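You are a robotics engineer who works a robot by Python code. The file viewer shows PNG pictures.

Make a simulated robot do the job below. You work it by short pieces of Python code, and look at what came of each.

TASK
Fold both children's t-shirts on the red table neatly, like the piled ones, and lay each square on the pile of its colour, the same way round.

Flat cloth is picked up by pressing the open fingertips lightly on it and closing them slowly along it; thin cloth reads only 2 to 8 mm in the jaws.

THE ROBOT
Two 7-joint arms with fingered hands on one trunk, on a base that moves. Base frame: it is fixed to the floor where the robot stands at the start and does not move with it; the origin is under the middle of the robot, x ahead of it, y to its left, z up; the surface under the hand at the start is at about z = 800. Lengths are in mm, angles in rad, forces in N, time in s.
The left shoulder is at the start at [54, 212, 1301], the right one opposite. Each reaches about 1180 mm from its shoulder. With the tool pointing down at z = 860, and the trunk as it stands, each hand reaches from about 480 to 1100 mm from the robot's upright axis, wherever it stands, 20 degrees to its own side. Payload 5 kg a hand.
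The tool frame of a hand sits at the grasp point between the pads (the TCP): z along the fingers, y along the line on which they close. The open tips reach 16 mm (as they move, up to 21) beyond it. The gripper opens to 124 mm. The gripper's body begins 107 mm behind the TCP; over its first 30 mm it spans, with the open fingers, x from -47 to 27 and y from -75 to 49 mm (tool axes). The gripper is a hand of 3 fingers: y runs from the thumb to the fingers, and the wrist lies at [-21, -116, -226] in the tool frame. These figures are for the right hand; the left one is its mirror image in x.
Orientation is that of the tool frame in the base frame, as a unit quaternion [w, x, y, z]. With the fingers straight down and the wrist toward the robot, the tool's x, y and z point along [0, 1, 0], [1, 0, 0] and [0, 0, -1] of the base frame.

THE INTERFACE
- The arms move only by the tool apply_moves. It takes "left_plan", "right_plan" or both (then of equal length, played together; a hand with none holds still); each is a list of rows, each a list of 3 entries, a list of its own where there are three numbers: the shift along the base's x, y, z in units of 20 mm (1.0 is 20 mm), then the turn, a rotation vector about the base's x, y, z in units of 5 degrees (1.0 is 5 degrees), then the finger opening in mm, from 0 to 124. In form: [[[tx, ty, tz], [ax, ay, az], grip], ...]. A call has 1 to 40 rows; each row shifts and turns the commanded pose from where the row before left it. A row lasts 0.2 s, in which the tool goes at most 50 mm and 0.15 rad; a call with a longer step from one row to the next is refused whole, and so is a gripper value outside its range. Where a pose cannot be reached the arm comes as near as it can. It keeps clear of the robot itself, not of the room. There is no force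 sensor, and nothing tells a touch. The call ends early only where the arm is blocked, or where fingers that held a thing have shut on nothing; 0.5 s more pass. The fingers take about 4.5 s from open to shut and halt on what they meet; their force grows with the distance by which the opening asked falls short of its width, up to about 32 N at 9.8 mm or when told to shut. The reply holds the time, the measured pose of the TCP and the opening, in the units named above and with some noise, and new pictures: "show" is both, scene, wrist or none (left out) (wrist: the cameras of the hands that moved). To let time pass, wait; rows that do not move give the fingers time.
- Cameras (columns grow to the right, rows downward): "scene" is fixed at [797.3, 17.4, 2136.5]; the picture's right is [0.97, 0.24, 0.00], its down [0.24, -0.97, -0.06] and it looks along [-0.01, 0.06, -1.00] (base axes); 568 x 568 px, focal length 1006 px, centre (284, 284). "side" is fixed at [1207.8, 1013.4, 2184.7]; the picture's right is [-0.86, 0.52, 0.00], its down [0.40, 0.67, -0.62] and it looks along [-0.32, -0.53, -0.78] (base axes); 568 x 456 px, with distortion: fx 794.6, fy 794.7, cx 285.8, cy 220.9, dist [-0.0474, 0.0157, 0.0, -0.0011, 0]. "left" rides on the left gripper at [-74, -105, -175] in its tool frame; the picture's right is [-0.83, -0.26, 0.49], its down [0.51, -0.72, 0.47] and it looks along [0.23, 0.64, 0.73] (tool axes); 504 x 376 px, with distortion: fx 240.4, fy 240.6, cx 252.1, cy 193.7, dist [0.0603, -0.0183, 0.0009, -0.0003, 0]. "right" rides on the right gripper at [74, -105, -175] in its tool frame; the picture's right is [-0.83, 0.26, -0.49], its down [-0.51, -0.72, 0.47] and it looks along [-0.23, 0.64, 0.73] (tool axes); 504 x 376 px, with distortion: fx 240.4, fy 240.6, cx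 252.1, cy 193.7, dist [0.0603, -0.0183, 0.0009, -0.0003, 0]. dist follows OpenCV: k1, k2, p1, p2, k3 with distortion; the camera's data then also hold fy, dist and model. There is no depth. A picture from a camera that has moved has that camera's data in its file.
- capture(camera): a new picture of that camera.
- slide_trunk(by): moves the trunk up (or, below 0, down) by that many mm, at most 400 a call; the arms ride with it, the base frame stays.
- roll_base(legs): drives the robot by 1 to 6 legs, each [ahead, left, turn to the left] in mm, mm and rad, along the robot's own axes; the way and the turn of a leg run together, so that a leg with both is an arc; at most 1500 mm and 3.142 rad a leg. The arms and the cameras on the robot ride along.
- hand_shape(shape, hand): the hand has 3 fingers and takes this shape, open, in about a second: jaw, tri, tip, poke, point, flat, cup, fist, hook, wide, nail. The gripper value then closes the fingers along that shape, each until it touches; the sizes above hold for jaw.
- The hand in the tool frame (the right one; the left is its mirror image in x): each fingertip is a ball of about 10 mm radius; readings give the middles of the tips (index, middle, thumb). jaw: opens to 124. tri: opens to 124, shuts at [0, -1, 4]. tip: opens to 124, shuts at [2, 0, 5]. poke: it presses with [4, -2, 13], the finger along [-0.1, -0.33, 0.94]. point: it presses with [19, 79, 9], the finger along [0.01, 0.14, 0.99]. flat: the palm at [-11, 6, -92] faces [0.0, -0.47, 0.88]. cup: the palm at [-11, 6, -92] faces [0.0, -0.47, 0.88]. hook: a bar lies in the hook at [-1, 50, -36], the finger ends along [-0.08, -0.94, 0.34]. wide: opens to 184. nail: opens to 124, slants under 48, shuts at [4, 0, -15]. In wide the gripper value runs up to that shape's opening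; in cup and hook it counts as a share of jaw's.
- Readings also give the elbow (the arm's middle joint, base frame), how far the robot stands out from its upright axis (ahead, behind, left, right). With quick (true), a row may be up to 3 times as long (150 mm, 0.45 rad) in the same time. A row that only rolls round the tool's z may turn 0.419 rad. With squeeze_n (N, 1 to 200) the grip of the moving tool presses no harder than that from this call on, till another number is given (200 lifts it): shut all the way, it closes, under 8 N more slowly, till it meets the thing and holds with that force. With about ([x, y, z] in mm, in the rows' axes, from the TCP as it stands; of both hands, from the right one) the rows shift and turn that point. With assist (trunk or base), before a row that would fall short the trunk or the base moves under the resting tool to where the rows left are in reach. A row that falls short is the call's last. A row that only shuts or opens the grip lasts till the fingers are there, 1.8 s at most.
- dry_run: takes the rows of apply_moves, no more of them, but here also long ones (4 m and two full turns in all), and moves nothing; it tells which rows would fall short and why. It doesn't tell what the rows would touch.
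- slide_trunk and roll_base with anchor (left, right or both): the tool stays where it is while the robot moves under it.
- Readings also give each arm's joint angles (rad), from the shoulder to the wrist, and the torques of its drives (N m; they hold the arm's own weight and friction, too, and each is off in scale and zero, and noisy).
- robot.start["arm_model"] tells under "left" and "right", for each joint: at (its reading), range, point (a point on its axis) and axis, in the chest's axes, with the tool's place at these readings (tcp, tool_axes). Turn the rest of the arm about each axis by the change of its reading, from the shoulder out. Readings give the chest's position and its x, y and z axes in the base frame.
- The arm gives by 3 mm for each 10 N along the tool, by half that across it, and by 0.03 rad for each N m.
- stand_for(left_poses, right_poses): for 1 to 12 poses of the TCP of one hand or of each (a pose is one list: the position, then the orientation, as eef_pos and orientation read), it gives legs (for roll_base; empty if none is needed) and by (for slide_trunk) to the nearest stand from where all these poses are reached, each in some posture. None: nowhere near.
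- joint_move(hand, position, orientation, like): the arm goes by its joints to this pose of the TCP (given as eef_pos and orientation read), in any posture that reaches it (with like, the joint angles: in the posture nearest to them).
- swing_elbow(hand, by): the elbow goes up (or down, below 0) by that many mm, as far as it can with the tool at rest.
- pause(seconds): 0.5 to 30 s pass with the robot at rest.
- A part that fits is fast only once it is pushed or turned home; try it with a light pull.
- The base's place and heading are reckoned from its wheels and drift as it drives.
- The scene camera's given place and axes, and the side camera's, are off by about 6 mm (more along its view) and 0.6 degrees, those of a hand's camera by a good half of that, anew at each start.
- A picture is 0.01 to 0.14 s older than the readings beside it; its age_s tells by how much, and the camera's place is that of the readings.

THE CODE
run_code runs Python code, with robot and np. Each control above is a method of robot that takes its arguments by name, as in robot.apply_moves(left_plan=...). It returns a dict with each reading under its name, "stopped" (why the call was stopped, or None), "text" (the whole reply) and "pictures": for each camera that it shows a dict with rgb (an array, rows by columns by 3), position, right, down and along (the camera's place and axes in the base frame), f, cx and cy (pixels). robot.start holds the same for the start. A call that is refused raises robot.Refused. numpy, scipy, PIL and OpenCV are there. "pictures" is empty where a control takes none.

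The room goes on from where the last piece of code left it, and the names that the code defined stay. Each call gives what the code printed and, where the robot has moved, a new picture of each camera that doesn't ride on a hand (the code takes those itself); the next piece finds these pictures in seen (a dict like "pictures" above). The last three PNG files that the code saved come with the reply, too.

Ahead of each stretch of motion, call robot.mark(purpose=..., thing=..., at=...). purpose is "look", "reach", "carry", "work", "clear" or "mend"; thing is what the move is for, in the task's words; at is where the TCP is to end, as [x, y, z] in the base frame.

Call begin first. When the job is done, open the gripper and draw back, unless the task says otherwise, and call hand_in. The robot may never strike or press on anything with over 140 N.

Request:
begin()

```text
The code runs in /workdir/runs/start0.
clock: 0.0
left_eef_pos: [489.1, 353.6, 1052.7]
left_orientation: [0.004, 0.706, 0.708, 0.002]
left_opening: 123.5
left_shape: jaw
left_fingertips: [[-8.9, 70.7, 3.1], [15.9, 70.8, 5.1], [0.2, -71.7, 1.7]]
left_joint angles: [0.365, 0.93, 0.246, 2.506, 0.878, -1.693, 0.6]
left_joint torques: [10.81, 32.62, 13.87, 4.18, -0.75, 1.62, 0.19]
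left_elbow: [88.1, 600.0, 1022.0]
right_eef_pos: [670.2, -122.7, 1035.6]
right_orientation: [0.0, 0.707, 0.707, 0.002]
right_opening: 123.7
right_shape: jaw
right_fingertips: [[9.2, 71.2, 4.4], [-15.5, 72.0, 4.7], [0.7, -71.4, 2.0]]
right_joint angles: [0.998, 0.426, -0.476, 2.142, 0.389, -1.892, 0.654]
right_joint torques: [34.51, 6.97, 11.13, 13.39, -0.9, 0.8, 0.07]
right_elbow: [340.8, -394.9, 962.2]
trunk travel left (down, up): [-489.0, 74.0]
robot x, y, heading: [-0.0, -1.7, 0.0]
stands out: [760.0, 260.0, 700.0, 480.0]
chest position: [35.7, 0.1, 1307.9]
chest axes: [[0.933, 0.0, -0.36], [0.0, 1.0, 0.0], [0.36, 0.0, 0.933]]
at 0 s; pictures: scene, side
```

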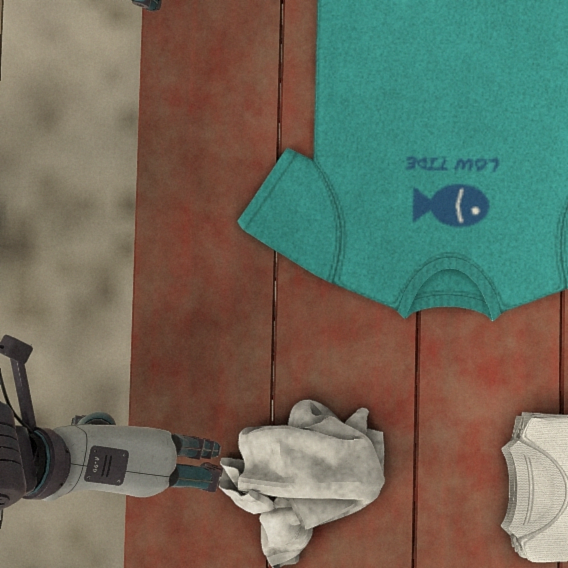

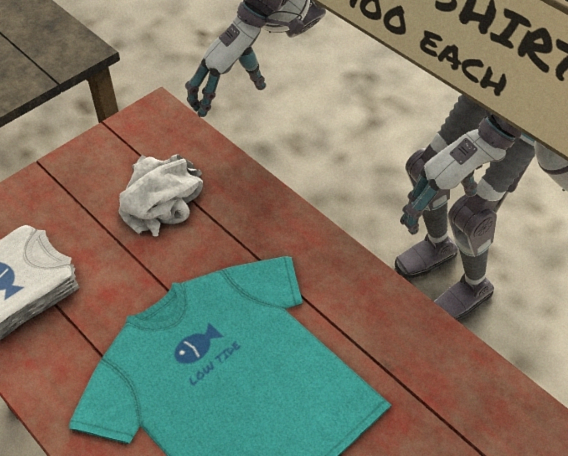

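```python
import numpy as np, cv2
from PIL import Image
print(robot.start.keys())
for k,v in robot.start.items():
    if k not in ('pictures','text'): print(k, v)
pics={}
for c in ['scene','side','left','right']:
    r=robot.capture(camera=c)
    p=r['pictures'][c]
    pics[c]=p
    print(c,{k:v for k,v in p.items() if k!='rgb'})
def save(name,img,s=2):
    im=Image.fromarray(img)
    im=im.resize((int(im.width*s),int(im.height*s)),Image.LANCZOS); im.save(name)
save('l.png',pics['left']['rgb']);save('r.png',pics['right']['rgb']);save('side.png',pics['side']['rgb'])
print([m for m in dir(robot) if not m.startswith('_')])
```

```text
dict_keys(['stopped', 'text', 'clock', 'left_eef_pos', 'left_orientation', 'left_opening', 'left_shape', 'left_fingertips', 'left_joint angles', 'left_joint torques', 'left_elbow', 'right_eef_pos', 'right_orientation', 'right_opening', 'right_shape', 'right_fingertips', 'right_joint angles', 'right_joint torques', 'right_elbow', 'trunk travel left (down, up)', 'robot x, y, heading', 'stands out', 'chest position', 'chest axes', 'pictures', 'arm_model'])
stopped None
clock 0.0
left_eef_pos [489.1, 353.6, 1052.7]
left_orientation [0.004, 0.706, 0.708, 0.002]
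left_opening 123.5
left_shape jaw
left_fingertips [[-8.9, 70.7, 3.1], [15.9, 70.8, 5.1], [0.2, -71.7, 1.7]]
left_joint angles [0.365, 0.93, 0.246, 2.506, 0.878, -1.693, 0.6]
left_joint torques [10.81, 32.62, 13.87, 4.18, -0.75, 1.62, 0.19]
left_elbow [88.1, 600.0, 1022.0]
right_eef_pos [670.2, -122.7, 1035.6]
right_orientation [0.0, 0.707, 0.707, 0.002]
right_opening 123.7
right_shape jaw
right_fingertips [[9.2, 71.2, 4.4], [-15.5, 72.0, 4.7], [0.7, -71.4, 2.0]]
right_joint angles [0.998, 0.426, -0.476, 2.142, 0.389, -1.892, 0.654]
right_joint torques [34.51, 6.97, 11.13, 13.39, -0.9, 0.8, 0.07]
right_elbow [340.8, -394.9, 962.2]
trunk travel left (down, up) [-489.0, 74.0]
robot x, y, heading [-0.0, -1.7, 0.0]
stands out [760.0, 260.0, 700.0, 480.0]
chest position [35.7, 0.1, 1307.9]
chest axes [[0.933, 0.0, -0.36], [0.0, 1.0, 0.0], [0.36, 0.0, 0.933]]
arm_model {'left': {'at': [0.3653, 0.92974, 0.24539, 2.50664, 0.87738, -1.69227, 0.60127], 'range': [[-1.15192, 2.96706], [-0.40143, 2.56563], [-2.56563, 2.56563], [0.03491, 2.51327], [-2.86234, 2.86234], [-2.00713, 2.00713], [-3.00197, 3.00197]], 'point': [[20.0, 127.9, 0.0], [20.0, 211.7, 0.0], [50.7, 326.7, -80.2], [152.3, 600.3, -248.3], [226.8, 542.6, -137.1], [324.1, 374.8, 92.1], [371.1, 374.8, 63.5]], 'axis': [[0.0, -1.0, 0.0], [0.934, 0.0, 0.3573], [-0.2137, -0.8014, 0.5586], [0.5046, -0.5802, -0.6393], [-0.3241, 0.559, -0.7632], [-0.2928, -0.8264, -0.481], [-0.8536, -0.0007, 0.5209]], 'slides': [False, False, False, False, False, False, False], 'tcp': [514.9, 353.5, -74.8], 'tool_axes': [[-0.0022, 1.0, -0.0023], [0.9297, 0.0029, 0.3683], [0.3683, -0.0013, -0.9297]]}, 'right': {'at': [0.9985, 0.42638, -0.47682, 2.14169, 0.38973, -1.89194, 0.6552], 'range': [[-1.15192, 2.96706], [-0.40143, 2.56563], [-2.56563, 2.56563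], [0.03491, 2.51327], [-2.86234, 2.86234], [-2.00713, 2.00713], [-3.00197, 3.00197]], 'point': [[20.0, -128.0, 0.0], [20.0, -211.7, 0.0], [129.8, -271.1, -70.8], [409.2, -394.6, -212.8], [462.5, -317.7, -100.9], [500.2, -145.0, 141.8], [547.0, -144.9, 112.9]], 'axis': [[0.0, -1.0, 0.0], [-0.5416, 0.0, -0.8406], [0.7654, -0.4136, -0.4931], [-0.0603, -0.8089, 0.5849], [0.1256, 0.5751, 0.8083], [0.3205, -0.7946, 0.5156], [0.8512, 0.0028, -0.5248]], 'slides': [False, False, False, False, False, False, False], 'tcp': [690.1, -122.8, -26.0], 'tool_axes': [[-0.0009, 1.0, 0.0039], [0.9314, -0.0006, 0.364], [0.364, 0.004, -0.9314]]}}
scene {'position': array([ 797.3,   17.4, 2136.5]), 'right': array([0.9705, 0.241 , 0.    ]), 'down': array([ 0.2406, -0.9689, -0.0575]), 'along': array([-0.0138,  0.0558, -0.9983]), 'f': 1005.6, 'cx': 284.0, 'cy': 284.0, 'age_s': 0.112}
side {'position': array([1207.8, 1013.4, 2184.7]), 'right': array([-0.8563,  0.5165,  0.    ]), 'down': array([ 0.4035,  0.6691, -0.6241]), 'along': array([-0.3223, -0.5344, -0.7813]), 'f': 794.6, 'cx': 285.8, 'cy': 220.9, 'fy': 794.7, 'dist': array([-0.0474,  0.0157,  0.    , -0.0011,  0.    ]), 'model': 'radial', 'age_s': 0.124}
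left {'position': array([ 382.7,  279.1, 1226.7]), 'right': array([-0.2552, -0.8321, -0.4925]), 'down': array([-0.7202,  0.5034, -0.4775]), 'along': array([ 0.6452,  0.2329, -0.7277]), 'f': 240.4, 'cx': 252.1, 'cy': 193.7, 'fy': 240.6, 'dist': array([ 0.0603, -0.0183,  0.0009, -0.0003,  0.    ]), 'model': 'radial', 'age_s': 0.115}
right {'position': array([ 564.4,  -50.2, 1209.7]), 'right': array([ 0.261 , -0.8317,  0.4901]), 'down': array([-0.7201, -0.5058, -0.475 ]), 'along': array([ 0.643 , -0.229 , -0.7309]), 'f': 240.4, 'cx': 252.1, 'cy': 193.7, 'fy': 240.6, 'dist': array([ 0.0603, -0.0183,  0.0009, -0.0003,  0.    ]), 'model': 'radial', 'age_s': 0.094}
['Refused', 'start']
at 0 s; pictures: l.png, r.png, side.png
```

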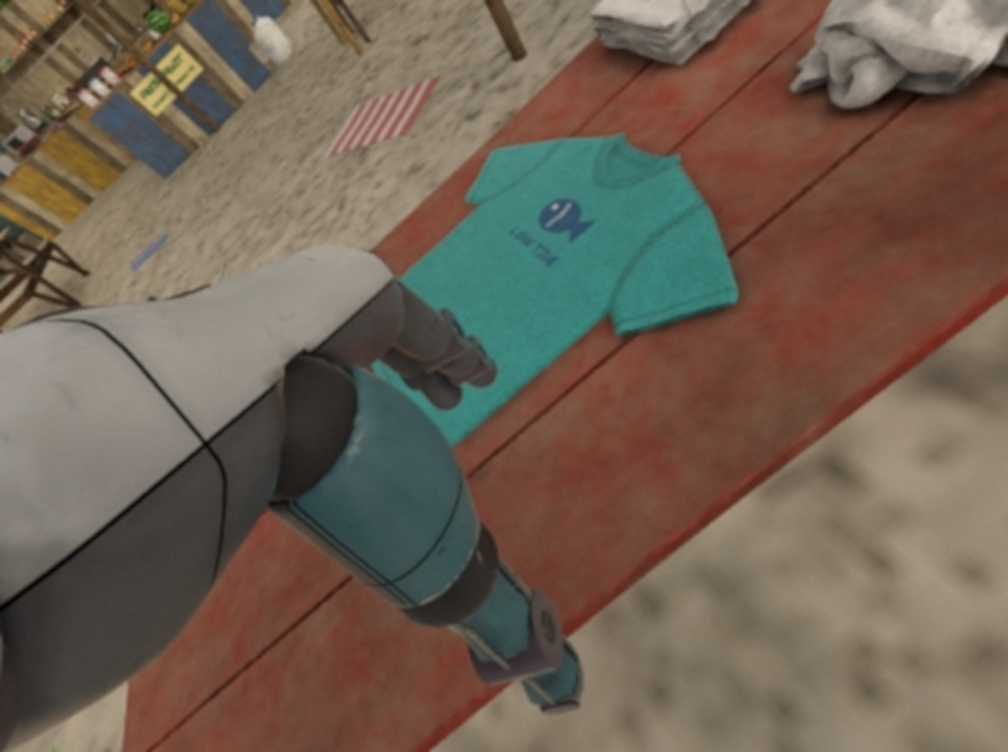

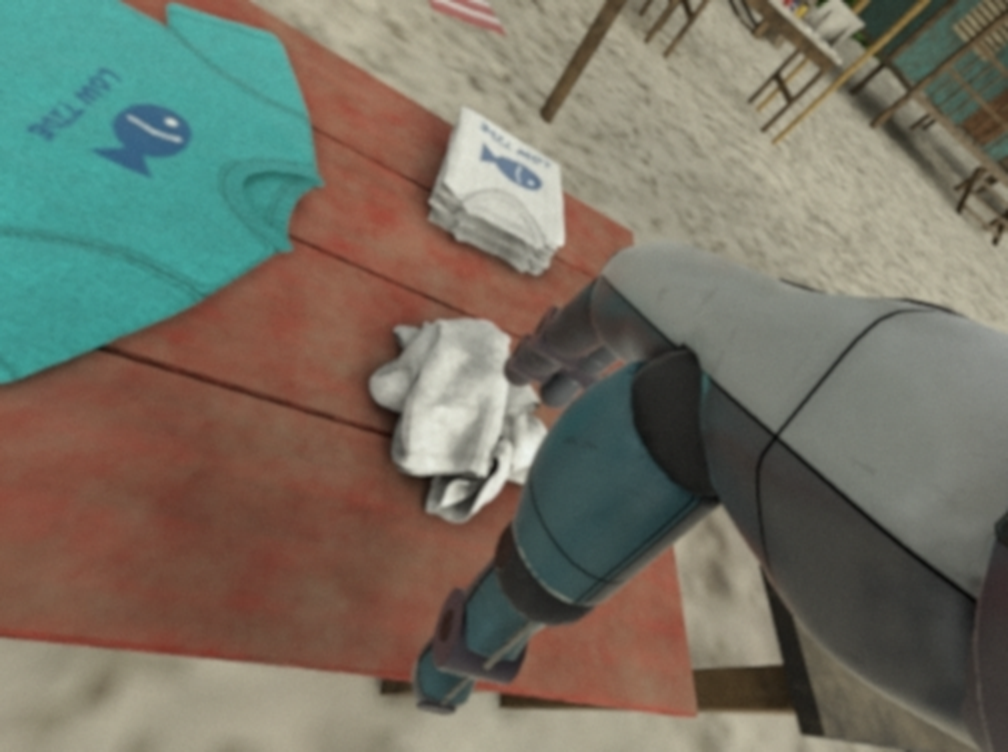

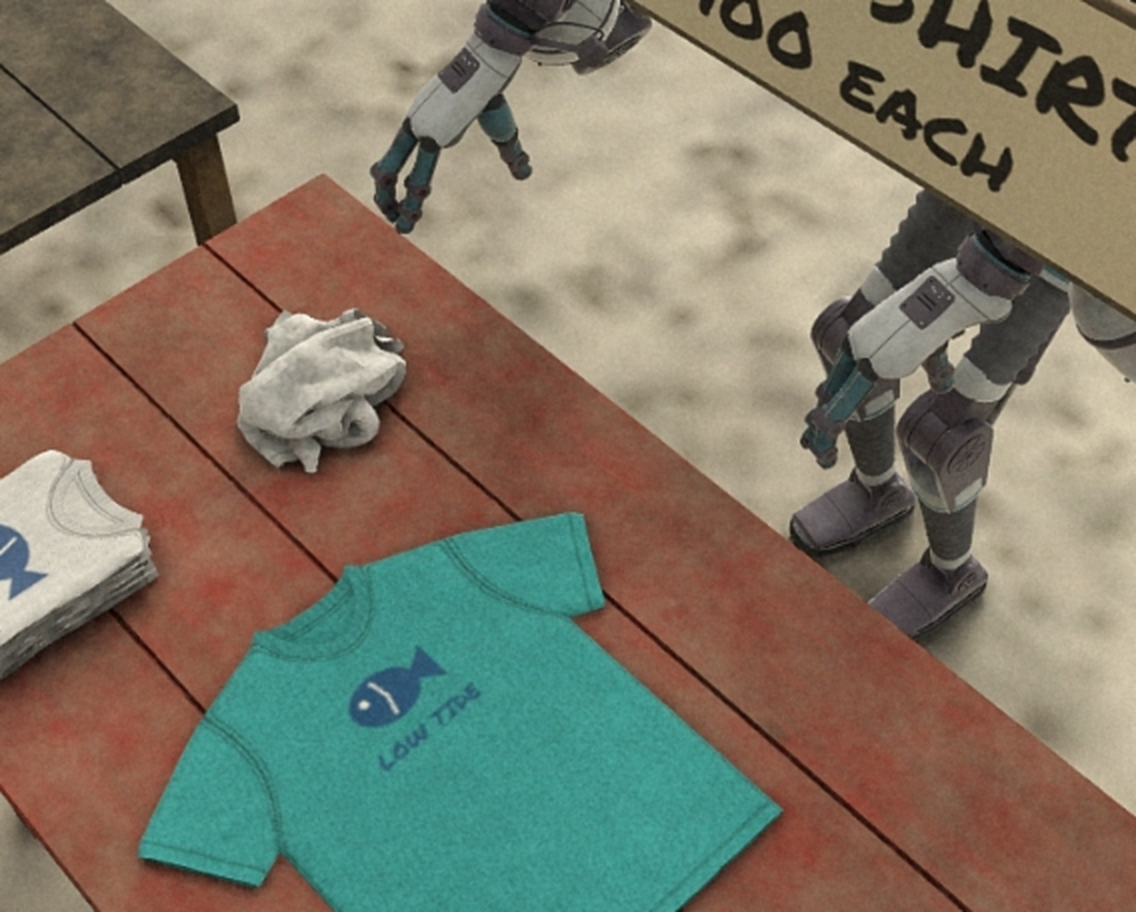

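```python
def cam_K(p):
    return p['f'], p.get('fy',p['f']), p['cx'], p['cy'], np.array(p.get('dist',[0,0,0,0,0]),float)
def project(p,P):
    P=np.asarray(P,float); d=P-p['position']
    X=d@p['right'];Y=d@p['down'];Z=d@p['along']
    fx,fy,cx,cy,k=cam_K(p)
    x=X/Z;y=Y/Z;r2=x*x+y*y
    s=1+k[0]*r2+k[1]*r2**2+k[4]*r2**3
    xd=x*s+2*k[2]*x*y+k[3]*(r2+2*x*x); yd=y*s+k[2]*(r2+2*y*y)+2*k[3]*x*y
    u=fx*xd+cx; v=fy*yd+cy
    bad=(Z<=0)|(r2>3.0)
    u=np.where(bad,-1e4,u); v=np.where(bad,-1e4,v)
    return np.stack([u,v],-1)
def ray(p,uv):
    fx,fy,cx,cy,k=cam_K(p)
    K=np.array([[fx,0,cx],[0,fy,cy],[0,0,1]])
    n=cv2.undistortPoints(np.array(uv,float).reshape(-1,1,2),K,k).reshape(-1,2)
    d=n[:,:1]*p['right']+n[:,1:]*p['down']+p['along']
    return d/np.linalg.norm(d,axis=1,keepdims=True)
def onplane(p,uv,z=800):
    d=ray(p,uv); t=(z-p['position'][2])/d[:,2]
    return p['position']+d*t[:,None]
def triang(obs):
    A=np.zeros((3,3));b=np.zeros(3)
    for p,uv in obs:
        d=ray(p,[uv])[0]; M=np.eye(3)-np.outer(d,d); A+=M;b+=M@p['position']
    X=np.linalg.solve(A,b)
    res=[float(np.linalg.norm(np.cross(X-p['position'],ray(p,[uv])[0]))) for p,uv in obs]
    return X,res
def topdown(p,x0=300,x1=1400,y0=-600,y1=1000,z=800,s=0.7,grid=100):
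    # picture: up = +x, left = +y
    H=int((x1-x0)*s);W=int((y1-y0)*s)
    xs=x1-(np.arange(H)+.5)/s; ys=y1-(np.arange(W)+.5)/s
    X,Y=np.meshgrid(xs,ys,indexing='ij')
    uv=project(p,np.stack([X,Y,np.full_like(X,z)],-1))
    im=cv2.remap(p['rgb'],uv[...,0].astype(np.float32),uv[...,1].astype(np.float32),cv2.INTER_CUBIC)
    im=np.ascontiguousarray(im)
    if grid:
        ov=im.copy()
        for x in range(int(np.ceil(x0/grid))*grid,int(x1)+1,grid):
            r=int((x1-x)*s); cv2.line(ov,(0,r),(W,r),(255,255,0),1)
        for y in range(int(np.ceil(y0/grid))*grid,int(y1)+1,grid):
            c=int((y1-y)*s); cv2.line(ov,(c,0),(c,H),(255,255,0),1)
        im=cv2.addWeighted(im,0.75,ov,0.25,0)
        for x in range(int(np.ceil(x0/grid))*grid,int(x1)+1,grid):
            r=int((x1-x)*s); cv2.putText(im,str(x),(2,r-2),0,0.4,(255,255,0),1)
        for y in range(int(np.ceil(y0/grid))*grid,int(y1)+1,grid):
            c=int((y1-y)*s); cv2.putText(im,str(y),(c+2,12),0,0.4,(255,255,0),1)
    return im
Image.fromarray(topdown(pics['scene'])).save('a.png')
Image.fromarray(topdown(pics['side'])).save('b.png')
Image.fromarray(np.vstack([topdown(pics['left'],s=0.55),topdown(pics['right'],s=0.55)])).save('c.png')
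```

```text
at 0 s; pictures: a.png, b.png, c.png
```

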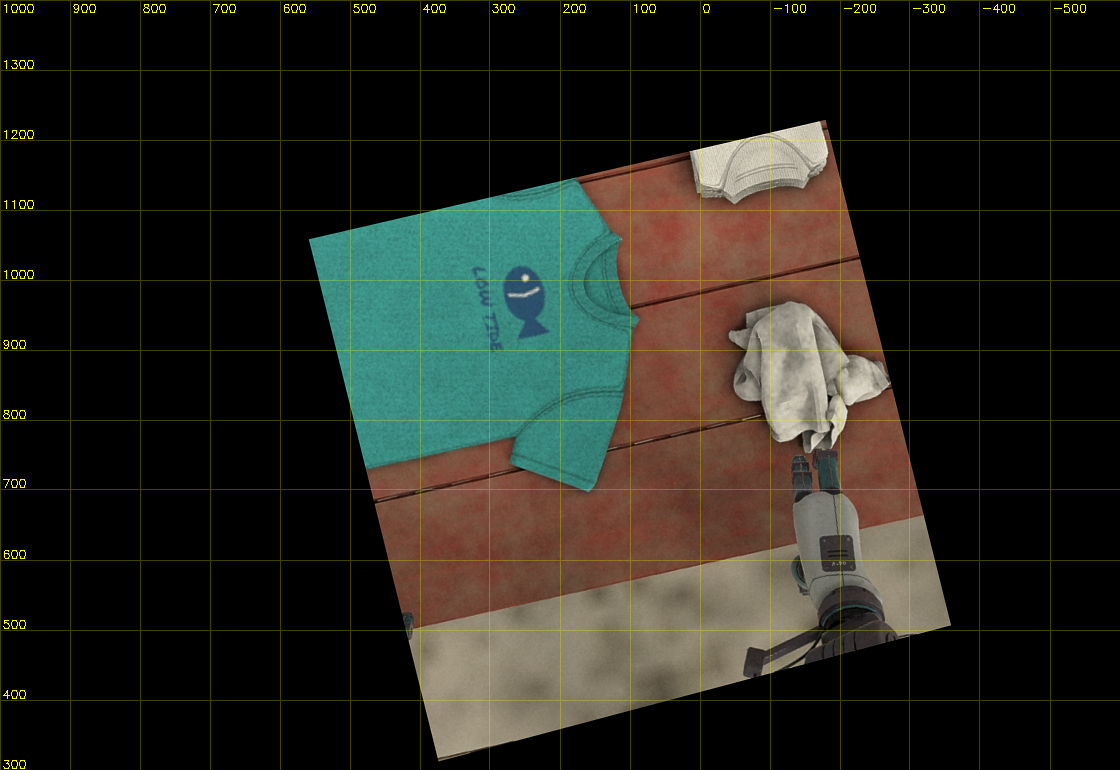

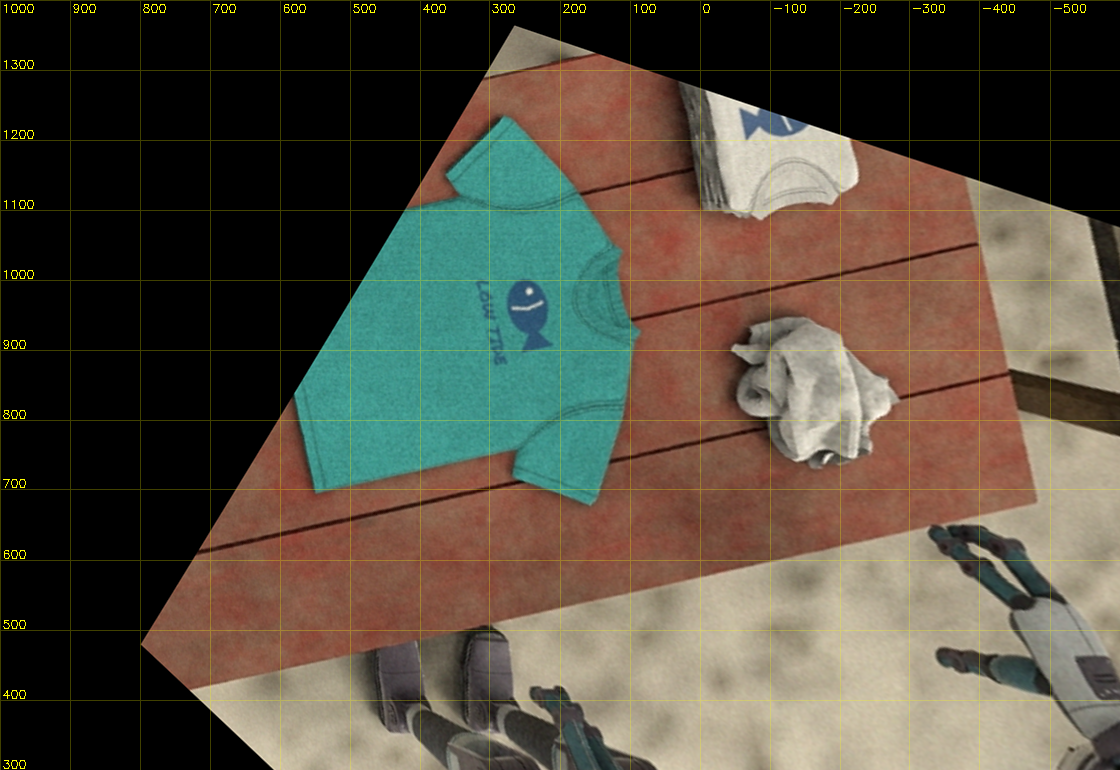

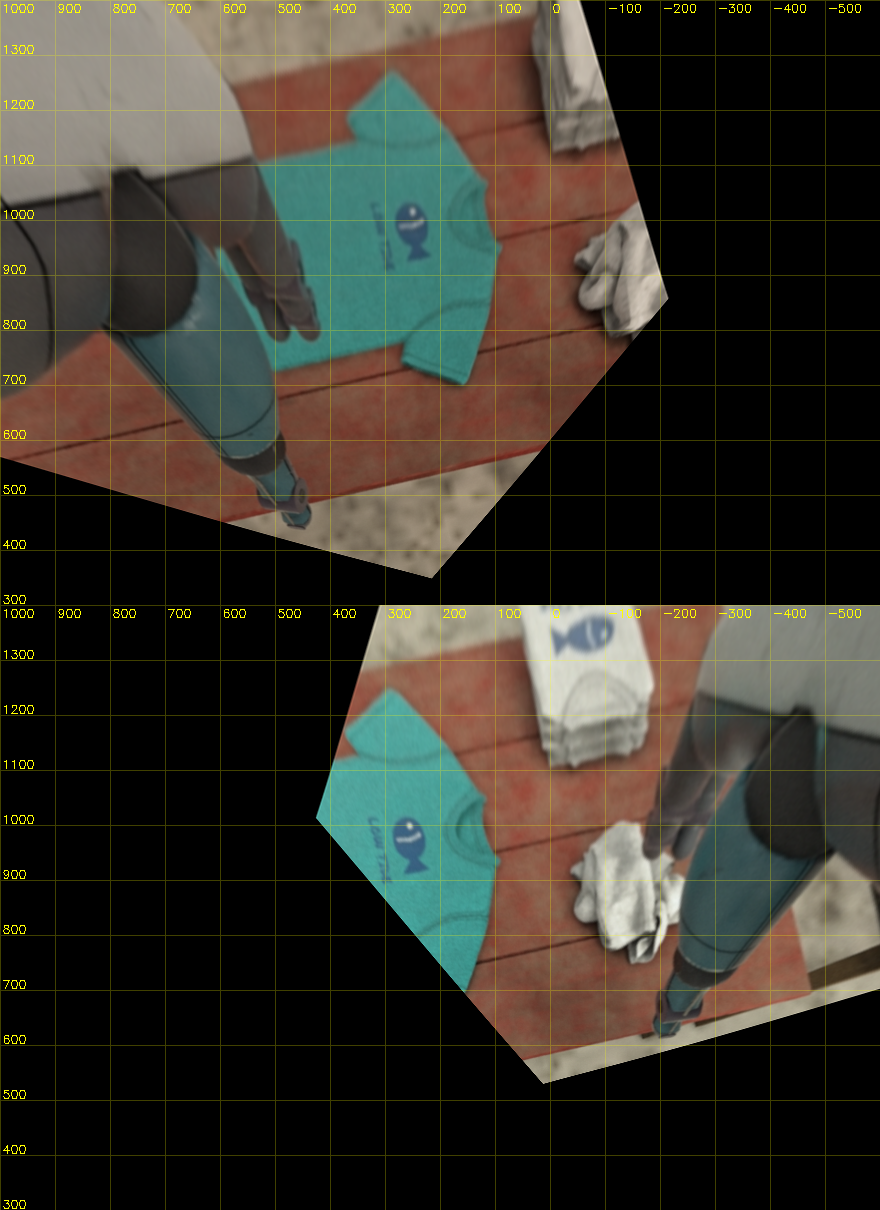

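```python
def crop(p,u0,v0,u1,v1,s=6,step=10):
    im=p['rgb'] if isinstance(p,dict) else p
    c=im[v0:v1,u0:u1]
    c=cv2.resize(c,None,fx=s,fy=s,interpolation=cv2.INTER_CUBIC)
    c=np.ascontiguousarray(c)
    if step:
      for u in range((u0//step+1)*step,u1,step):
        x=int((u-u0+.5)*s); cv2.line(c,(x,0),(x,6),(255,255,0),1)
        if u%(2*step)==0: cv2.putText(c,str(u),(x-12,18),0,0.4,(255,255,0),1)
      for v in range((v0//step+1)*step,v1,step):
        y=int((v-v0+.5)*s); cv2.line(c,(0,y),(6,y),(255,255,0),1)
        if v%(2*step)==0: cv2.putText(c,str(v),(8,y+4),0,0.4,(255,255,0),1)
    return c
def avgcap(cam,n=6):
    ims=[];p=None
    for i in range(n):
        p=robot.capture(camera=cam)['pictures'][cam]; ims.append(p['rgb'].astype(np.float32))
    p=dict(p); p['rgb']=np.clip(np.mean(ims,0)+.5,0,255).astype(np.uint8); return p
P0={c:avgcap(c) for c in ['scene','side','left','right']}
Image.fromarray(topdown(P0['left'],x0=0,x1=1500,y0=-300,y1=1700,s=0.5)).save('a.png')
Image.fromarray(crop(P0['right'],190,30,330,160,7)).save('b.png')
Image.fromarray(crop(P0['scene'],200,380,568,568,3)).save('c.png')
print(onplane(P0['left'],[[62,345],[62,372]]))
print(onplane(P0['side'],[[162,87],[568,407]]))
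print(onplane(P0['right'],[[347,357],[316,117],[0,318]]))
```

```text
[[ 651.77065457 1055.25108922  800.        ]
 [ 584.72498542 1028.96650073  800.        ]]
[[ 681.74892525 -477.96677696  800.        ]
 [ 411.66566609  728.51289639  800.        ]]
[[ 693.11678262 -472.01161143  800.        ]
 [1416.62396936 -311.71264348  800.        ]
 [ 572.2298607    49.51520635  800.        ]]
at 0 s; pictures: a.png, b.png, c.png
```

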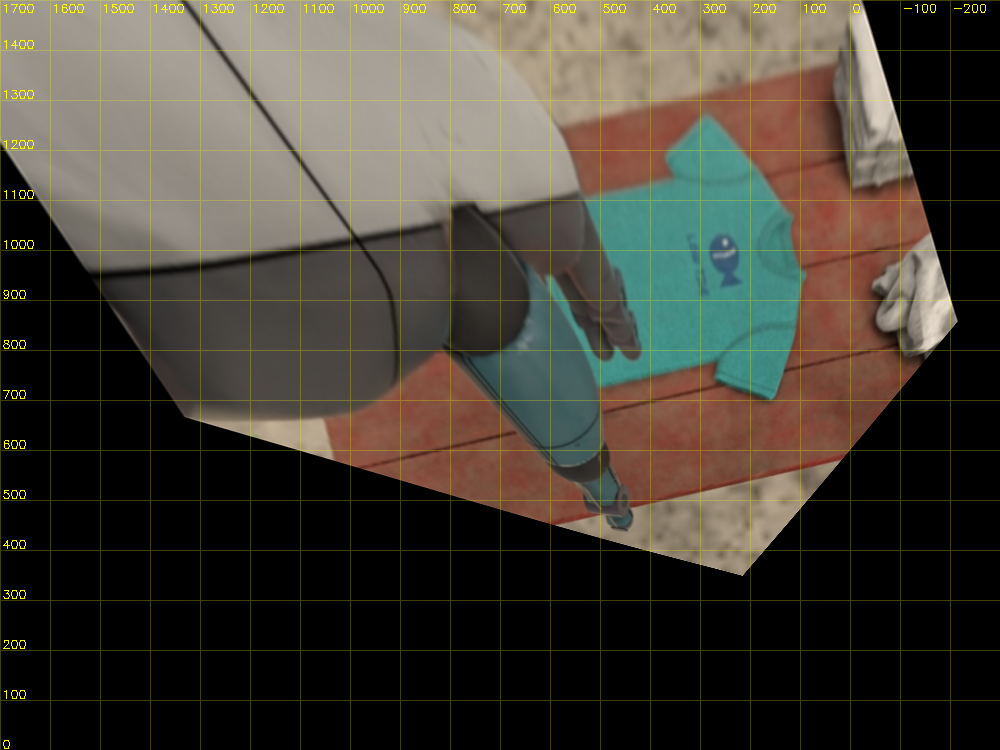

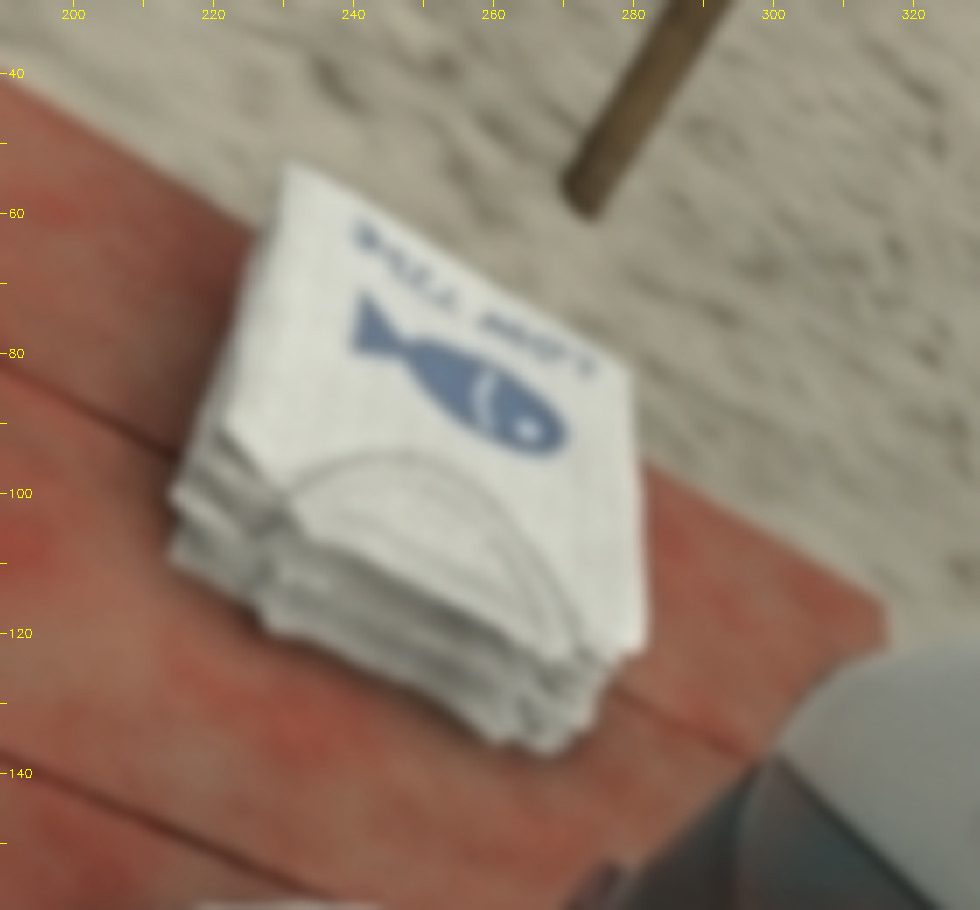

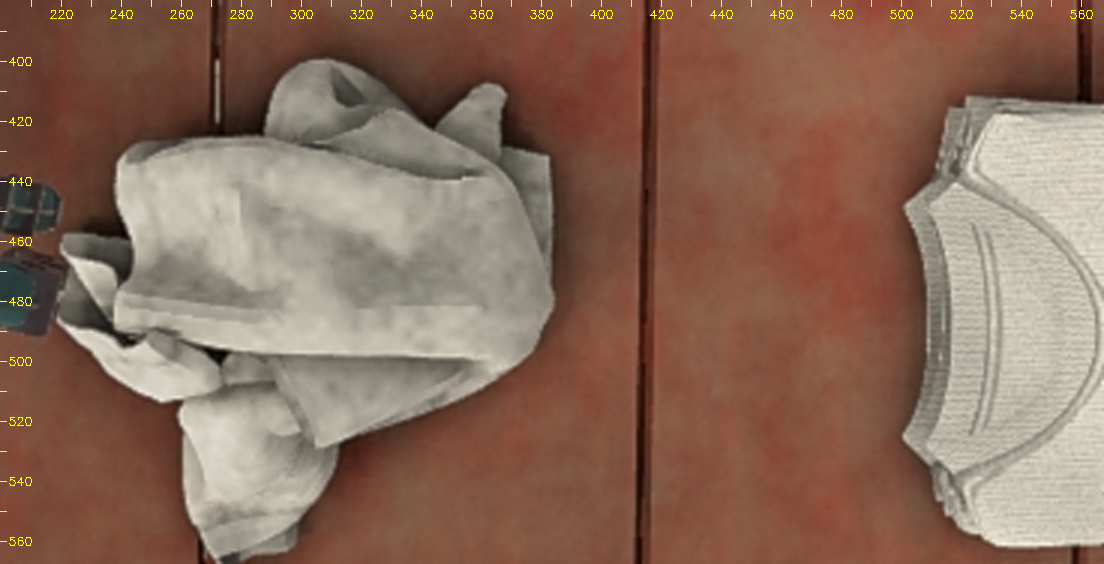

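```python
Image.fromarray(crop(P0['scene'],225,130,568,340,3)).save('a.png')
Image.fromarray(np.hstack([crop(P0['side'],105,140,215,250,5),crop(P0['right'],175,155,285,265,5)])).save('b.png')
Image.fromarray(crop(P0['side'],0,210,400,456,3)).save('c.png')
```

```text
at 0 s; pictures: a.png, b.png, c.png
```

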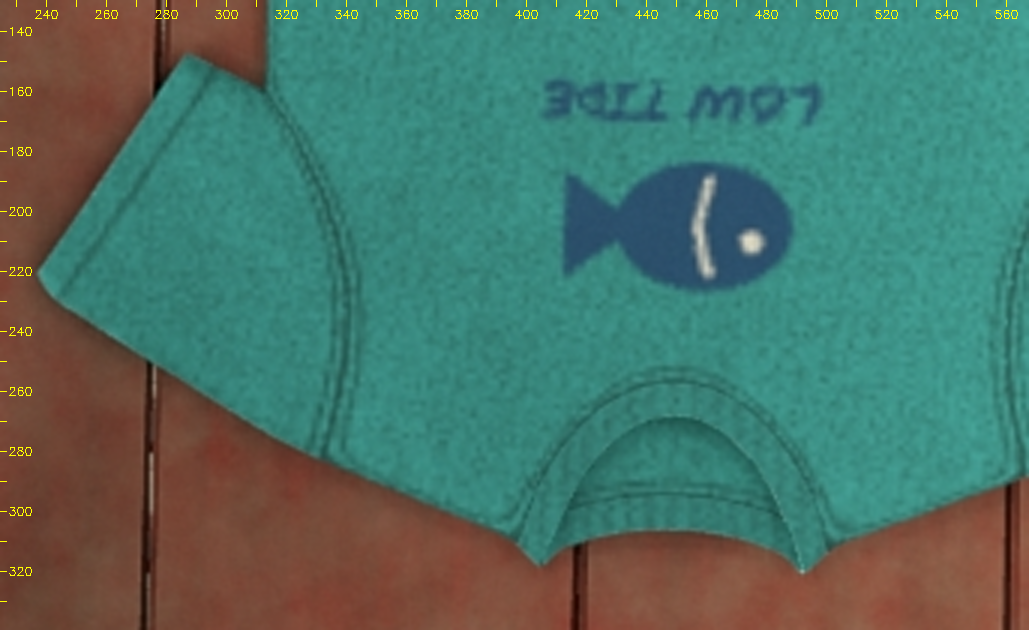

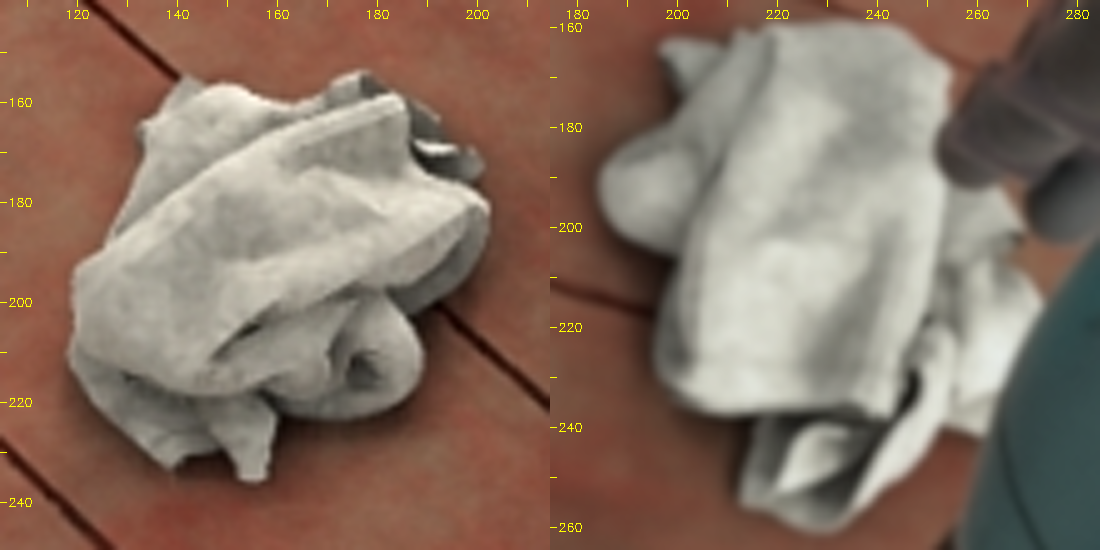

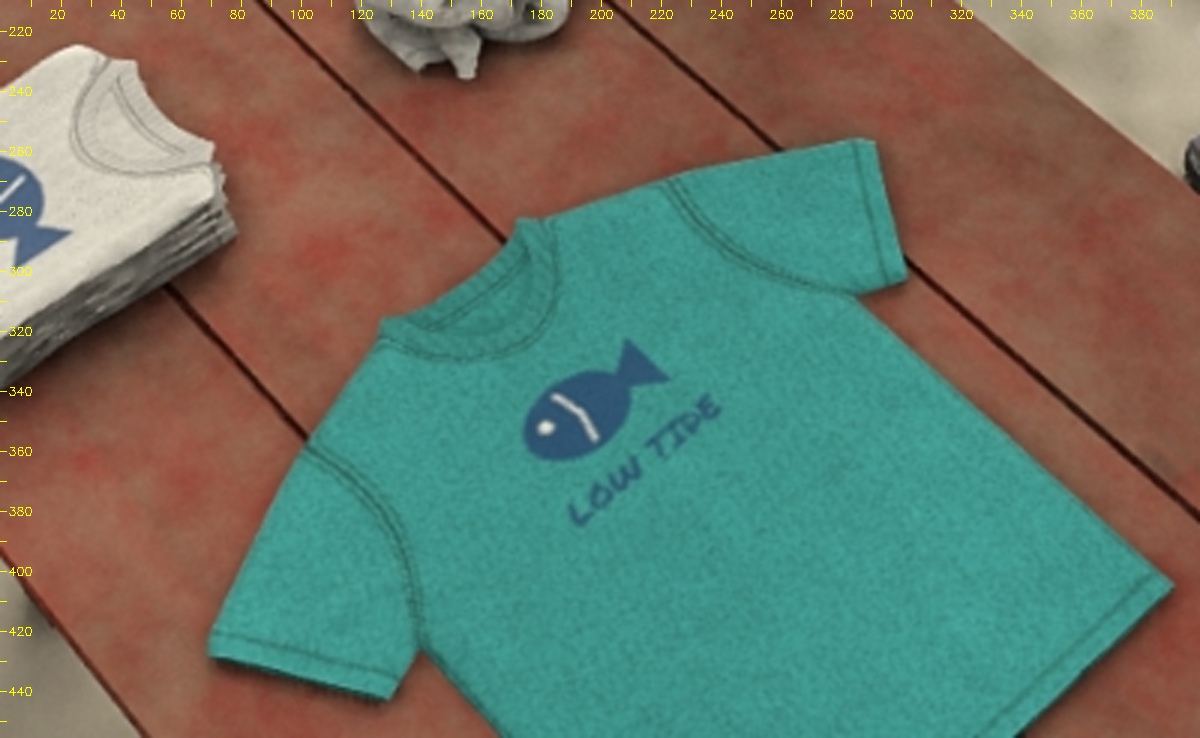

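```python
from scipy.spatial.transform import Rotation as Rot
from scipy.optimize import least_squares
Image.fromarray(crop(P0['left'],190,50,390,190,5)).save('a.png')
Image.fromarray(crop(P0['right'],0,0,190,200,5)).save('b.png')
Image.fromarray(crop(P0['side'],160,0,568,260,2.5)).save('c.png')
th=0.2205
n_=np.array([np.cos(th),np.sin(th),0]);t_=np.array([-np.sin(th),np.cos(th),0]);O_=np.array([688,-474,0.])
for uv in [(313,0),(440,77),(568,155)]:
    d=ray(P0['side'],[uv])[0];c=P0['side']['position']
    print(uv,[ (z,np.round([(c+d*(z-c[2])/d[2]-O_)@n_,(c+d*(z-c[2])/d[2]-O_)@t_]).tolist()) for z in (1500,1600,1700,1800,1900,2000)])
F={'s_top':((238,221),(290,256)),'s_low':((288,148),(301,302)),'pit':((313.5,160),(285,308)),'c1':((405,318.5),(174,282)),'c2':((492.5,320.5),(127,316)),'eye':((475,210),(181.5,352.5))}
for k,(a,b) in F.items(): print(k,triang([(P0['scene'],a),(P0['side'],b)]))
```

```text
(313, 0) [(1500, [148.0, 678.0]), (1600, [248.0, 775.0]), (1700, [348.0, 871.0]), (1800, [448.0, 967.0]), (1900, [548.0, 1064.0]), (2000, [648.0, 1160.0])]
(440, 77) [(1500, [145.0, 908.0]), (1600, [246.0, 971.0]), (1700, [346.0, 1034.0]), (1800, [446.0, 1096.0]), (1900, [547.0, 1159.0]), (2000, [647.0, 1222.0])]
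(568, 155) [(1500, [142.0, 1102.0]), (1600, [243.0, 1137.0]), (1700, [344.0, 1171.0]), (1800, [445.0, 1205.0]), (1900, [546.0, 1240.0]), (2000, [646.0, 1274.0])]
s_top (array([692.46871433, 160.748817  , 815.34928229]), [8.143543020228698, 8.143543020228647])
s_low (array([733.21975446, 271.26338079, 814.86797702]), [8.047972020238902, 8.047972020239017])
pit (array([768.79835128, 264.77155333, 812.25957191]), [9.227900551977388, 9.227900551977463])
c1 (array([934.85574891,  89.74469372, 813.14687725]), [10.419771024934386, 10.419771024934333])
c2 (array([1050.1562015 ,  114.05105534,  809.68329294]), [7.811571482151098, 7.81157148215095])
eye (array([993.52552606, 249.96144131, 815.5273344 ]), [7.40392733810583, 7.403927338105816])
at 0 s; pictures: a.png, b.png, c.png
```

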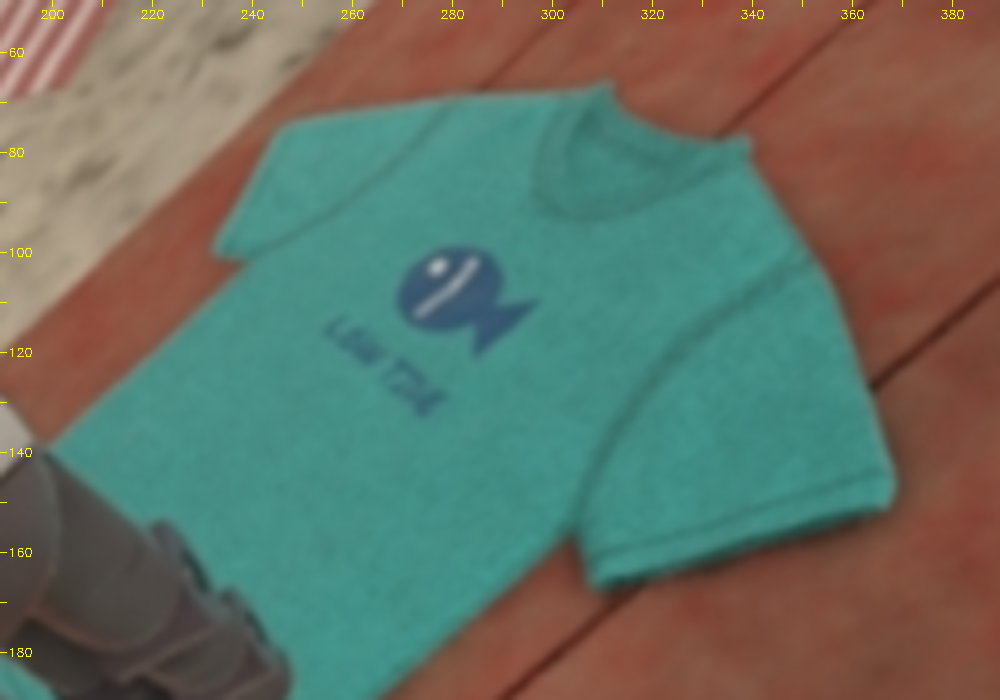

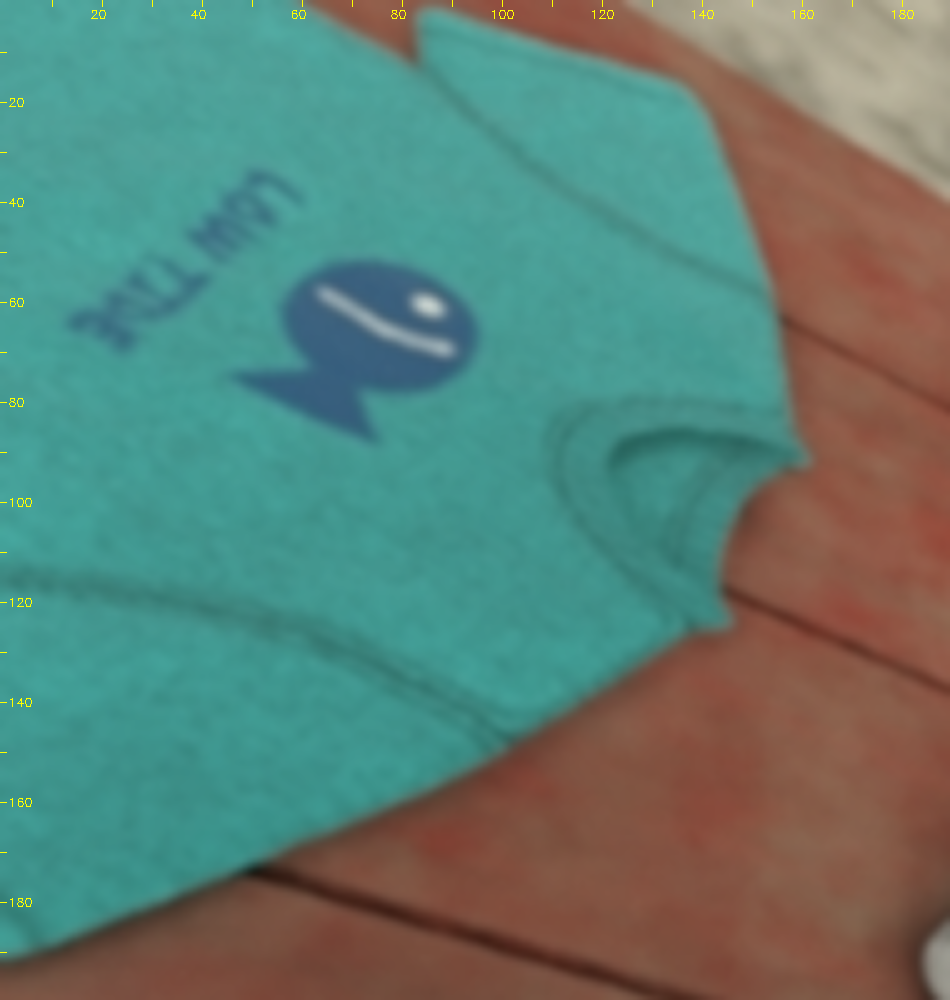

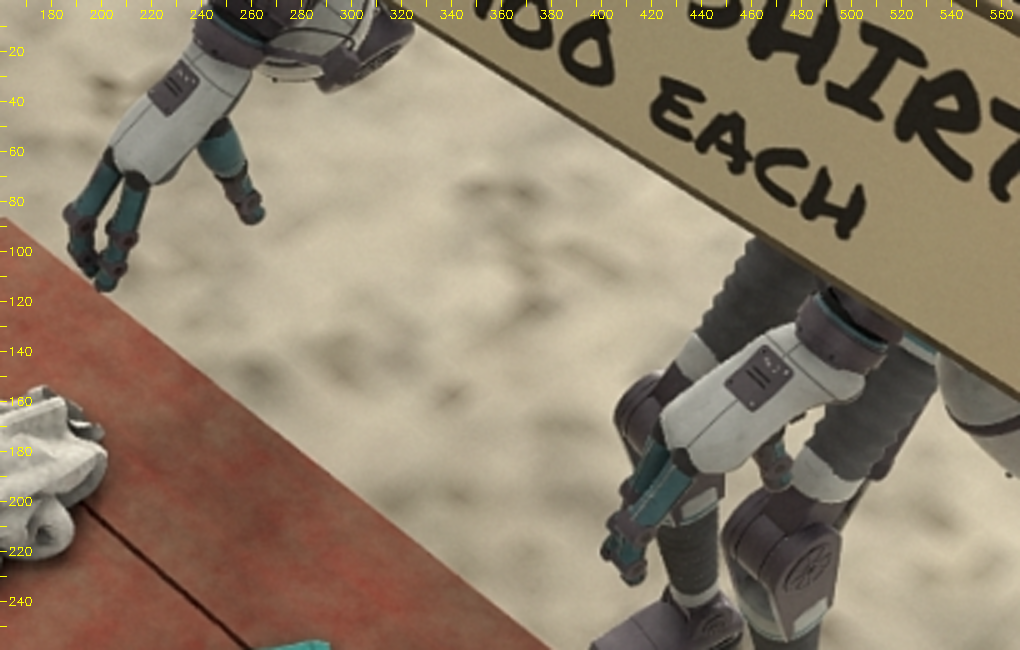

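```python
Image.fromarray(np.hstack([crop(P0['scene'],0,0,60,150,6),crop(P0['side'],508,0,568,150,6)])).save('a.png')
Image.fromarray(crop(P0['left'],0,0,260,190,4)).save('b.png')
Image.fromarray(crop(P0['right'],250,0,504,190,4)).save('c.png')
```

```text
at 0 s; pictures: a.png, b.png, c.png
```

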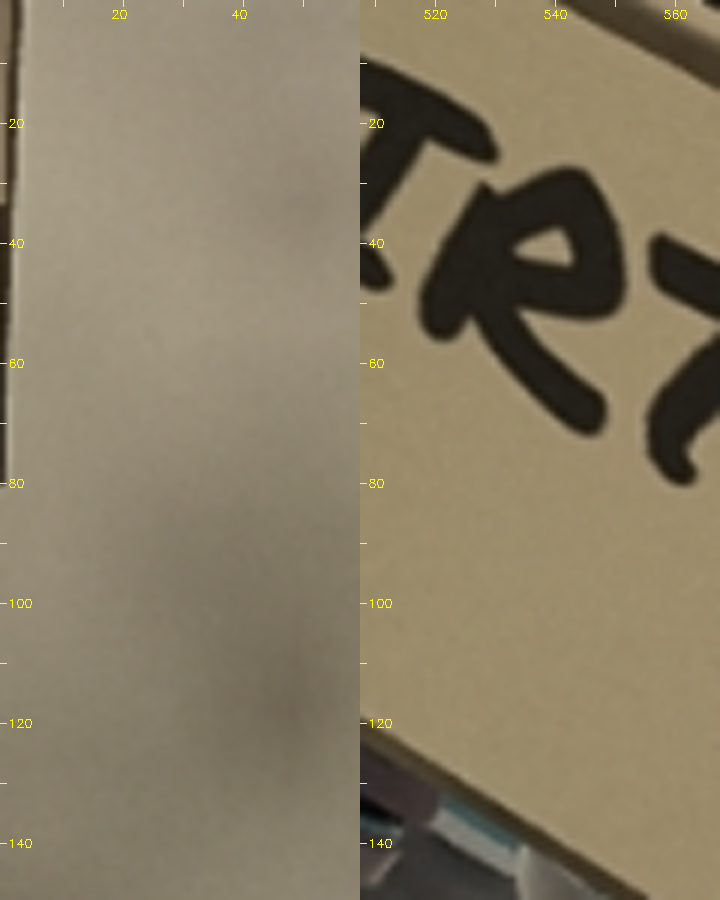

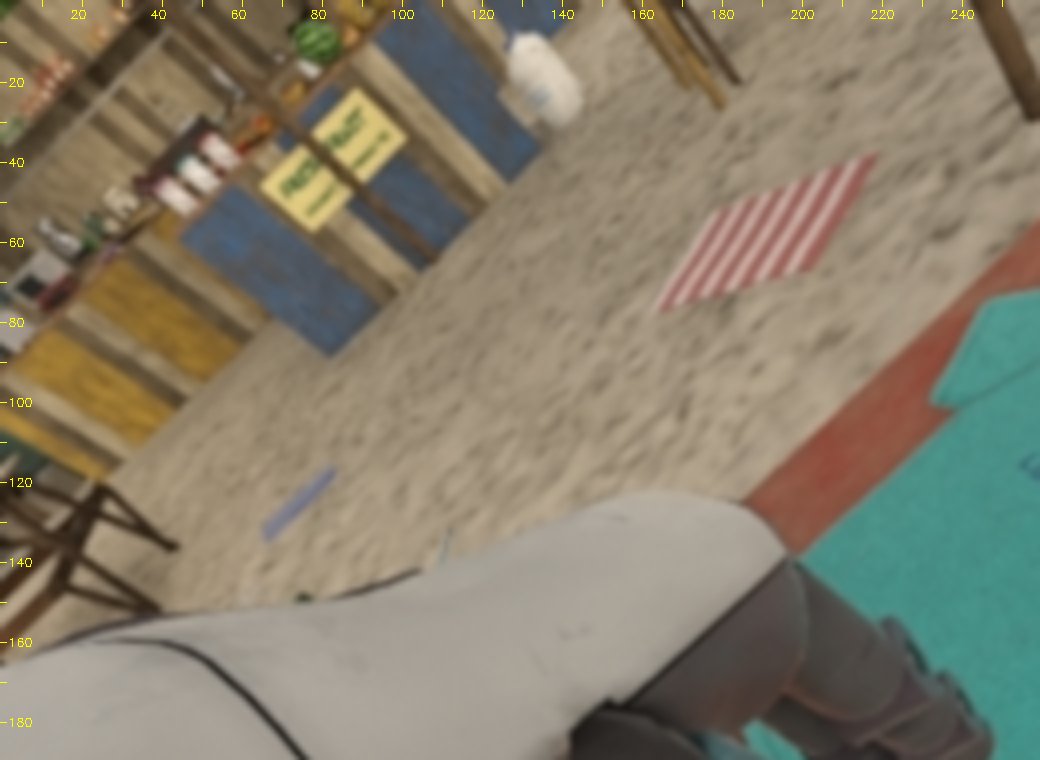

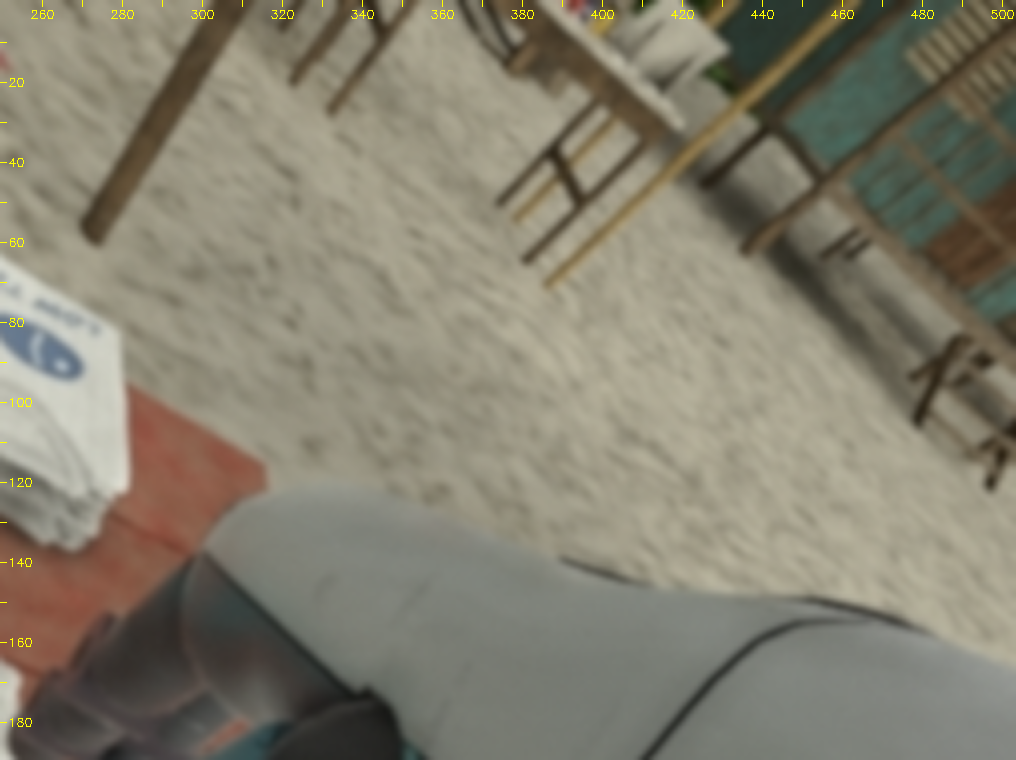

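```python
def toT(P): 
    P=np.asarray(P,float); return np.stack([(P-O_)@n_,(P-O_)@t_,P[...,2]],-1)
def toB(Q):
    Q=np.asarray(Q,float); return O_+Q[...,0:1]*n_+Q[...,1:2]*t_+Q[...,2:3]*np.array([0,0,1.])
d1,d2=ray(P0['side'],[(313,0),(568,155)]); N=np.cross(d1,d2); c=P0['side']['position']
for uv in [(3,0),(2,33),(0.5,80)]:
    d=ray(P0['scene'],[uv])[0]; cs=P0['scene']['position']; s=((c-cs)@N)/(d@N); print(uv,toT(cs+s*d))
def vplane(p,u,v0=300,v1=1300,z0=1200,z1=1800,s=1):
    V,Z=np.meshgrid(np.arange(v0,v1,1/s),np.arange(z1,z0,-1/s))
    uv=project(p,toB(np.stack([np.full_like(V,u),V,Z],-1)))
    return cv2.remap(p['rgb'],uv[...,0].astype(np.float32),uv[...,1].astype(np.float32),cv2.INTER_LINEAR)
Image.fromarray(np.vstack([vplane(P0['side'],-9),vplane(P0['scene'],-9)])).save('a.png')
print(P0['scene']['rgb'][[5,25,40,60],:6])
print(P0['side']['rgb'][[100,65,5],[540,545,560]])
```

```text
(3, 0) [ -20.36397798  727.5591295  1334.3022894 ]
(2, 33) [ -20.15980091  700.36490324 1334.14271948]
(0.5, 80) [ -19.95614877  661.8150899  1333.83180025]
[[[124 109  86]
  [111  97  76]
  [ 65  55  35]
  [120 110  90]
  [171 162 140]
  [166 155 133]]

 [[134 118  96]
  [ 64  52  33]
  [ 98  86  68]
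  [173 163 142]
  [169 159 136]
  [166 156 134]]

 [[ 49  39  25]
  [ 72  62  46]
  [161 152 131]
  [168 159 136]
  [164 155 131]
  [163 154 130]]

 [[ 57  48  35]
  [151 141 124]
  [162 152 131]
  [158 148 126]
  [157 147 124]
  [156 146 123]]]
[[154 139 106]
 [ 33  27  17]
 [ 77  66  47]]
at 0 s; pictures: a.png
```

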